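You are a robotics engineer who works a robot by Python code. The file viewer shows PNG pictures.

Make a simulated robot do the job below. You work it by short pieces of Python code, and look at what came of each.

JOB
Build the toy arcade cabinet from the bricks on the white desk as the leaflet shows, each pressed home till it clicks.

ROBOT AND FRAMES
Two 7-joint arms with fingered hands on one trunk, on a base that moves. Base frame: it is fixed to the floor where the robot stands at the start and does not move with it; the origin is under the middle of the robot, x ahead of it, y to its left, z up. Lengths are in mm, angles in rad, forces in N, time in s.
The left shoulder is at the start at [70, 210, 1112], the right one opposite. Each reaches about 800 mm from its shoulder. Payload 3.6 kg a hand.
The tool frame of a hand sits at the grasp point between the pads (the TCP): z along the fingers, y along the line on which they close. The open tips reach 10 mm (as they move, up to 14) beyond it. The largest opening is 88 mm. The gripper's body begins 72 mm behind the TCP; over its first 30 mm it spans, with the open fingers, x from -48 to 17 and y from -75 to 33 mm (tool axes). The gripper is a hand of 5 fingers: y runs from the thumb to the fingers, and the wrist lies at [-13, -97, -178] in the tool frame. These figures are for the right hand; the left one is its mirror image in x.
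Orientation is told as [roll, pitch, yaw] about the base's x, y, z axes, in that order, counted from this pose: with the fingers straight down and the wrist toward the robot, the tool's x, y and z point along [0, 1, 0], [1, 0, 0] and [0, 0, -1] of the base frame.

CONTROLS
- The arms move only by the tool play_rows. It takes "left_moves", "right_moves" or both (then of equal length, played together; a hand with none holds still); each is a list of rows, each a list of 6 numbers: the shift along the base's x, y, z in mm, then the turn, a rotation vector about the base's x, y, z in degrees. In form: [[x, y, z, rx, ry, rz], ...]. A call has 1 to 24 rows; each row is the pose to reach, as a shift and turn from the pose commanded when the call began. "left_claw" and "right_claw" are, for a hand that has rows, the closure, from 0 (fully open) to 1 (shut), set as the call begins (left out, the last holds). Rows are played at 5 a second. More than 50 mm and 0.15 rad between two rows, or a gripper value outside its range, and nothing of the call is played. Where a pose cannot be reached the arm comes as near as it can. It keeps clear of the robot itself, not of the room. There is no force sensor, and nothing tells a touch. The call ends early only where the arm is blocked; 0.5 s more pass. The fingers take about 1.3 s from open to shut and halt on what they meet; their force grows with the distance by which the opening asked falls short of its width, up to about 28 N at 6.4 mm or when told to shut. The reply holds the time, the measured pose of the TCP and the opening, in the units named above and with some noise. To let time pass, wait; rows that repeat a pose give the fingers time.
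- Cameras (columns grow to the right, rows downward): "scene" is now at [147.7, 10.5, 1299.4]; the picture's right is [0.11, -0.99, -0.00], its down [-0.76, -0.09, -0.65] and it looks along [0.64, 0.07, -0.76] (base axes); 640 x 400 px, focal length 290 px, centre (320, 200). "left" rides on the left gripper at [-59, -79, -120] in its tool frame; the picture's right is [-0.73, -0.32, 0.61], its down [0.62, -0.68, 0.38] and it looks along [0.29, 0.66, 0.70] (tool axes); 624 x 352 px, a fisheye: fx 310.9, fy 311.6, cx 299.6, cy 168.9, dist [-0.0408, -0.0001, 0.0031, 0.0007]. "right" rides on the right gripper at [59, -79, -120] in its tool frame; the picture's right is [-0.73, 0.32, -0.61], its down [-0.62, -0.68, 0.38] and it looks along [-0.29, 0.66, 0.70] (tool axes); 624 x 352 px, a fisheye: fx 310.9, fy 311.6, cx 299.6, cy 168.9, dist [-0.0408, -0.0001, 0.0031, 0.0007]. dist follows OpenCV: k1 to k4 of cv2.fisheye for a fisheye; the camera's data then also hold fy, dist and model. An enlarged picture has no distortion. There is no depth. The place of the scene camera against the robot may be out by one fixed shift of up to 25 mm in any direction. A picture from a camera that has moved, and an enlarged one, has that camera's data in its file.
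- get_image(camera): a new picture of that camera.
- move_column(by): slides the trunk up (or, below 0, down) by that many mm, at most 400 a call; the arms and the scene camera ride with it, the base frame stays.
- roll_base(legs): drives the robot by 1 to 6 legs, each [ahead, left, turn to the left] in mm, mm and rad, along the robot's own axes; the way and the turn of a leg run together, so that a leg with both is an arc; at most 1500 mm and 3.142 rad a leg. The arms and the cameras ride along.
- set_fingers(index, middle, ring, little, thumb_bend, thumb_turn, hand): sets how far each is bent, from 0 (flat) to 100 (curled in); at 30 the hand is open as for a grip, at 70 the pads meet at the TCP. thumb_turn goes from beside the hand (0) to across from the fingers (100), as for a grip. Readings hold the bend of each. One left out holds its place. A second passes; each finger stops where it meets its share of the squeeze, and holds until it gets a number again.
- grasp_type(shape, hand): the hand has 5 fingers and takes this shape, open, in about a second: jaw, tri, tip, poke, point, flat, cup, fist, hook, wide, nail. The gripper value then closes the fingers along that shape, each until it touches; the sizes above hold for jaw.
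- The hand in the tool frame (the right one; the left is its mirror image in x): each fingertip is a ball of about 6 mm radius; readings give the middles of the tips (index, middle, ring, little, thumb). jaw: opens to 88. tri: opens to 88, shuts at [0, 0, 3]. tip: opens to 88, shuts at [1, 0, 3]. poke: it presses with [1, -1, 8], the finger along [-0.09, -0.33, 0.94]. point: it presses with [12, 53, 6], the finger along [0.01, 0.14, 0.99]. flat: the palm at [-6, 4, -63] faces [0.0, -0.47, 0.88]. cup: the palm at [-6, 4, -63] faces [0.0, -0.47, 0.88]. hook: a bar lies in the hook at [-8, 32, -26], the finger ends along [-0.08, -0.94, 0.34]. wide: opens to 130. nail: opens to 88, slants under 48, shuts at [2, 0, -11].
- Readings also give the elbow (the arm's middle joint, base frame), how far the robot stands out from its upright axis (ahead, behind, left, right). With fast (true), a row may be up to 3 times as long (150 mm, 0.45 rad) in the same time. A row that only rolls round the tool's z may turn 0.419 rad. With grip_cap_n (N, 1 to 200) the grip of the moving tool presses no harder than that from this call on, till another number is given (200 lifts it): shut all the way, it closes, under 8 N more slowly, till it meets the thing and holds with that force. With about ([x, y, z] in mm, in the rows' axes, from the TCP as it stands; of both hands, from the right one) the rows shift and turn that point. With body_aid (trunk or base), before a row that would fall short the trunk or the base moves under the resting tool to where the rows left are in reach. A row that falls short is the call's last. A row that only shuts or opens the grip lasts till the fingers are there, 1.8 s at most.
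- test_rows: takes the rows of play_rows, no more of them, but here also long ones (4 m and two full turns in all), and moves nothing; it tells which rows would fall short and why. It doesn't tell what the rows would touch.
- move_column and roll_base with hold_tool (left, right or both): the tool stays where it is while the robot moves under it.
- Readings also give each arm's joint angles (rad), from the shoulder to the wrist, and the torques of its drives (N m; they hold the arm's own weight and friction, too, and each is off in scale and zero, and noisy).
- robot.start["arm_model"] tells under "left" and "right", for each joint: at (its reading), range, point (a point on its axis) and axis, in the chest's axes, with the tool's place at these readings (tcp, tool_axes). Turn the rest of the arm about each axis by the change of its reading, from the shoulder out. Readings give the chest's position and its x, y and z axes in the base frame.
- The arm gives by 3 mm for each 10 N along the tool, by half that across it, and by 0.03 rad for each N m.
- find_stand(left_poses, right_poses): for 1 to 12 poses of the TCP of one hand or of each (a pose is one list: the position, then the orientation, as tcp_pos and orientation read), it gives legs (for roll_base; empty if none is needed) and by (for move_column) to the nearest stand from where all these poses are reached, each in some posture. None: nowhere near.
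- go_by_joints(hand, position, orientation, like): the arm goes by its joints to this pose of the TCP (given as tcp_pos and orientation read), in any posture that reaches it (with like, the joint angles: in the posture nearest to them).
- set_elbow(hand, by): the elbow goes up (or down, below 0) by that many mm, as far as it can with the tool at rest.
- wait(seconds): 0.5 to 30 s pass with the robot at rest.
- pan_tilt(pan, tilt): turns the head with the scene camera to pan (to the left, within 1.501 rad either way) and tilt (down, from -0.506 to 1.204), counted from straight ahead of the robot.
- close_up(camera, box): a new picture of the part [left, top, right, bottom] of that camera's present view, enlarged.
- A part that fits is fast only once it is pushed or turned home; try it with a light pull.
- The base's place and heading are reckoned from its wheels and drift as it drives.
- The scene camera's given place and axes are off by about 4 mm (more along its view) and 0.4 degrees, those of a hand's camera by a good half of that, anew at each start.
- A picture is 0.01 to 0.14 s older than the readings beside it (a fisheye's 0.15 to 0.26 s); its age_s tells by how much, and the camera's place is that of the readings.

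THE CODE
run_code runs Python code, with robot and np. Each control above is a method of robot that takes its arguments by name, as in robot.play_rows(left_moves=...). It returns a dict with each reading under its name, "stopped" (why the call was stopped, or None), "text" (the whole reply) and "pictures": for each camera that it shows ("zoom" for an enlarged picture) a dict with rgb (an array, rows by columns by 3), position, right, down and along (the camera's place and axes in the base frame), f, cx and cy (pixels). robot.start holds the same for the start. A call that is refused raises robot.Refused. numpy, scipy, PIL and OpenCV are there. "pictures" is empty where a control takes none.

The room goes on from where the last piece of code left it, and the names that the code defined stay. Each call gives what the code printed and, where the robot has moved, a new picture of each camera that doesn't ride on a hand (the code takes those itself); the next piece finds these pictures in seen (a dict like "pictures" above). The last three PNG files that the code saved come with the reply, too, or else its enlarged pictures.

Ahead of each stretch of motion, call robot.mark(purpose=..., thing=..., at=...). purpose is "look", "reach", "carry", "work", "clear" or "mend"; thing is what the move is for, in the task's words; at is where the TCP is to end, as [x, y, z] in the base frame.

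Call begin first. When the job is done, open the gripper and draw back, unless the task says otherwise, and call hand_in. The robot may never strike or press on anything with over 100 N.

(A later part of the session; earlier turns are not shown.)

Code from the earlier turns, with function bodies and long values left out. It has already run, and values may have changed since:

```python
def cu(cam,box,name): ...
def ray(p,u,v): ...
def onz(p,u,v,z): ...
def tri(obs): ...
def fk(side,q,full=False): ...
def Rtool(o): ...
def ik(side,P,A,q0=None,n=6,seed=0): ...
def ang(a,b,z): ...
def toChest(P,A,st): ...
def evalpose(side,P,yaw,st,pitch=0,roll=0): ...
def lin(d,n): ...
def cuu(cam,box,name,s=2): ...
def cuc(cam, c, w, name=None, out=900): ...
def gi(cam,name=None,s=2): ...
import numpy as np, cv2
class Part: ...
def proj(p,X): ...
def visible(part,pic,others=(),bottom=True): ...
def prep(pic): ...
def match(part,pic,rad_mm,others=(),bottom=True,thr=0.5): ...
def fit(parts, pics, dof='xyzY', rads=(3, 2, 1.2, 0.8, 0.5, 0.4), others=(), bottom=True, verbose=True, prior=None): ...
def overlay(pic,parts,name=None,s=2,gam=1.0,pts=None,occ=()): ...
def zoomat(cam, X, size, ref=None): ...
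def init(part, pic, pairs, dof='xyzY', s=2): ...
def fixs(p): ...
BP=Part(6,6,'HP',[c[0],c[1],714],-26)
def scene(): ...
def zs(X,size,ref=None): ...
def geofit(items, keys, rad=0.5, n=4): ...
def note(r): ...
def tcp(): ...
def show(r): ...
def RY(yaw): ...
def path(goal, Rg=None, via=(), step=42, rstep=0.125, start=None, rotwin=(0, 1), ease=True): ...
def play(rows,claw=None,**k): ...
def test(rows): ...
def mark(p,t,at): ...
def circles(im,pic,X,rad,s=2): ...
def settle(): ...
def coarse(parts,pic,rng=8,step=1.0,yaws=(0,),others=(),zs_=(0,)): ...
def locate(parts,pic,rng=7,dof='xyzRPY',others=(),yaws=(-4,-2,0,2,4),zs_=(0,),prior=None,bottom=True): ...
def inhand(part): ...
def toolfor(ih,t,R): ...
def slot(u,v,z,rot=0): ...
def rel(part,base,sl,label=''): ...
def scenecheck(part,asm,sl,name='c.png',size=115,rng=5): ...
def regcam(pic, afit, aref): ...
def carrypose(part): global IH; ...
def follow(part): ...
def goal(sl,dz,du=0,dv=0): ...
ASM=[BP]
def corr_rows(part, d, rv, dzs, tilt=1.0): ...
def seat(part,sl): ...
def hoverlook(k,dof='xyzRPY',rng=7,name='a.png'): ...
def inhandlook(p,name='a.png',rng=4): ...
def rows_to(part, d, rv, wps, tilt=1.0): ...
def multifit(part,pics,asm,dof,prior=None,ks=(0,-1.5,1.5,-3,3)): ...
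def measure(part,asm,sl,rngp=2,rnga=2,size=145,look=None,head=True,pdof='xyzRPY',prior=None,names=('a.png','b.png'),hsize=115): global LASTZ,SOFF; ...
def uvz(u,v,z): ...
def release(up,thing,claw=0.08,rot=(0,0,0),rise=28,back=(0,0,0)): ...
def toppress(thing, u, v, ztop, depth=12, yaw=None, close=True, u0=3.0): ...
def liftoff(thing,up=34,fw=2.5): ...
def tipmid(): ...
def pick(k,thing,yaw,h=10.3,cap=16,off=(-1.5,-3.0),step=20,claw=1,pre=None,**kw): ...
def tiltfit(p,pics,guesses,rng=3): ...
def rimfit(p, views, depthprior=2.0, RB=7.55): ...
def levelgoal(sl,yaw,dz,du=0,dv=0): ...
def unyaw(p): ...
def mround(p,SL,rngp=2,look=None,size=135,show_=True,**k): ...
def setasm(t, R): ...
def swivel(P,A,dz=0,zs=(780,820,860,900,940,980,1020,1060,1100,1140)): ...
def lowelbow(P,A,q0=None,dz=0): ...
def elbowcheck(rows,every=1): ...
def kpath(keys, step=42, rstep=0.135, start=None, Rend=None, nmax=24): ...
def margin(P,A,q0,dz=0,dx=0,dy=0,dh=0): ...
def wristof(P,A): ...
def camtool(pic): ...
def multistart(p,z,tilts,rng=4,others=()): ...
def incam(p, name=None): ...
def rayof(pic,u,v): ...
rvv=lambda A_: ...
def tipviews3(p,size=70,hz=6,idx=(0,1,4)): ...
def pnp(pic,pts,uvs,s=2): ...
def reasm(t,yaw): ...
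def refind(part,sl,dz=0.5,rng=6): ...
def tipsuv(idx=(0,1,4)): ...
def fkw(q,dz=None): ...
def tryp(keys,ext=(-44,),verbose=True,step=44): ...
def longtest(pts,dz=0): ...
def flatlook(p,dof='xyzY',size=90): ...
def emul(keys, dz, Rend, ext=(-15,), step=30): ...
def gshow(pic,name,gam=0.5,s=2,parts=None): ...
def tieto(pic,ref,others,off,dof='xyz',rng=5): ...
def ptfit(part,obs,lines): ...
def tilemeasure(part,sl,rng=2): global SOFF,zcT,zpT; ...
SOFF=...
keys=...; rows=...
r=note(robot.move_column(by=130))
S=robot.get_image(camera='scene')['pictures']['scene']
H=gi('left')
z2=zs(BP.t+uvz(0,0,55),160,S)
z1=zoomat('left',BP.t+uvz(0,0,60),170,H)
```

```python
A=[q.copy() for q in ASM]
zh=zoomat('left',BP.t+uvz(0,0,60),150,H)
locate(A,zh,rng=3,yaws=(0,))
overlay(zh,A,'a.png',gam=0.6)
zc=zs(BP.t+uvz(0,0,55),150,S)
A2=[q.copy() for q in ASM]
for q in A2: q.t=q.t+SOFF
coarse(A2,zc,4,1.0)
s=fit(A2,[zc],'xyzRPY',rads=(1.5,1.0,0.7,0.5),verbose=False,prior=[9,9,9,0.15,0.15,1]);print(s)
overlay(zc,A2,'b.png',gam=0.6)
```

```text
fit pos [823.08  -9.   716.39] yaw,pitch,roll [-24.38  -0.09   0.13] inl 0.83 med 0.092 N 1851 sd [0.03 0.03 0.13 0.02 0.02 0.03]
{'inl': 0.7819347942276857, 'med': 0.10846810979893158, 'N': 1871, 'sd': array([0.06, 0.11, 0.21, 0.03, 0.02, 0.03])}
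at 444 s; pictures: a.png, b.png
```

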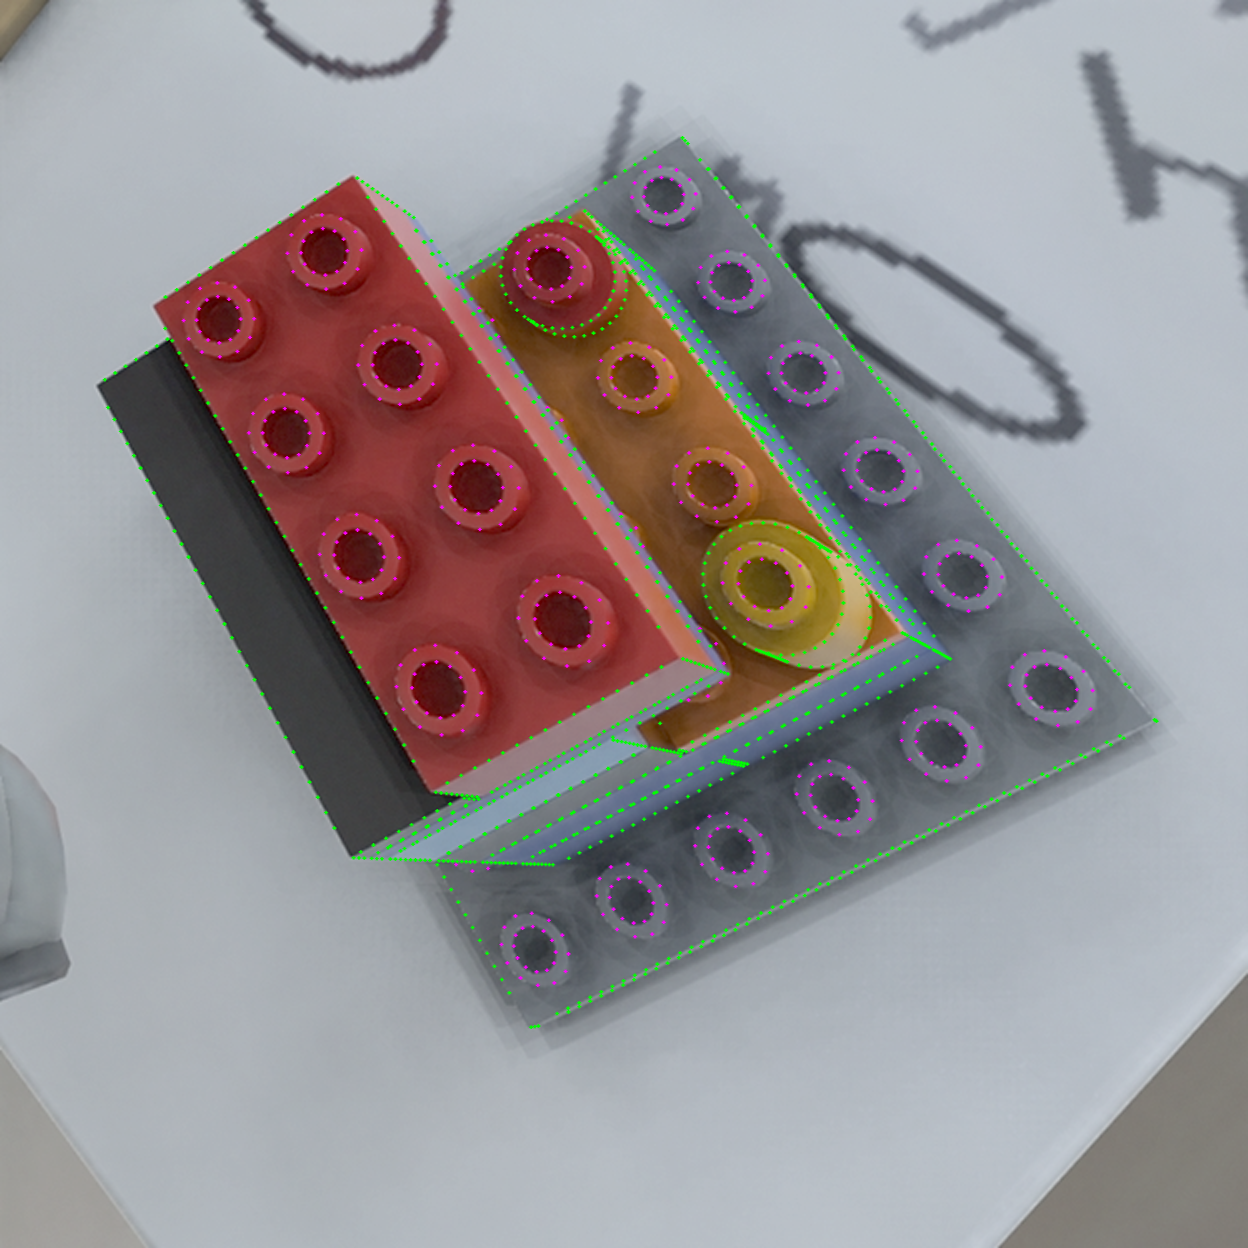

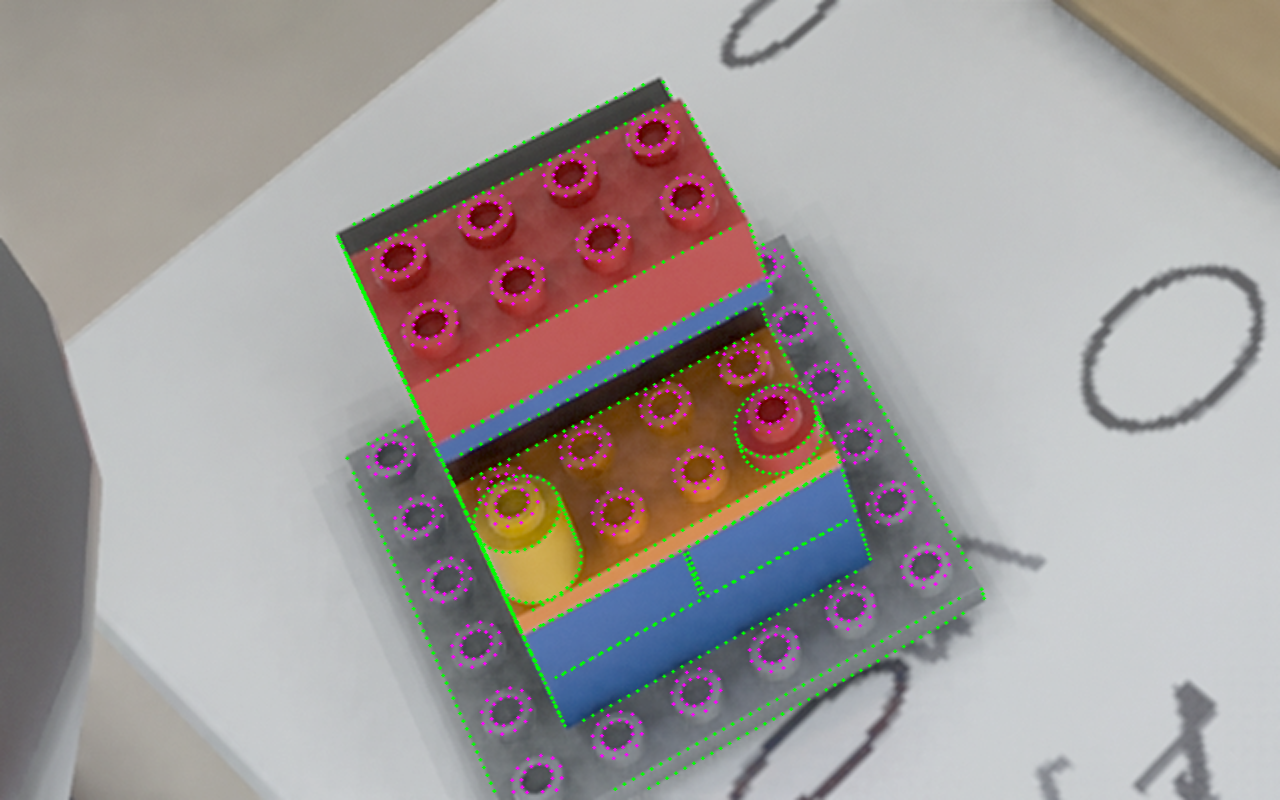

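Request:
hand_in()

```text
Handed in.
```

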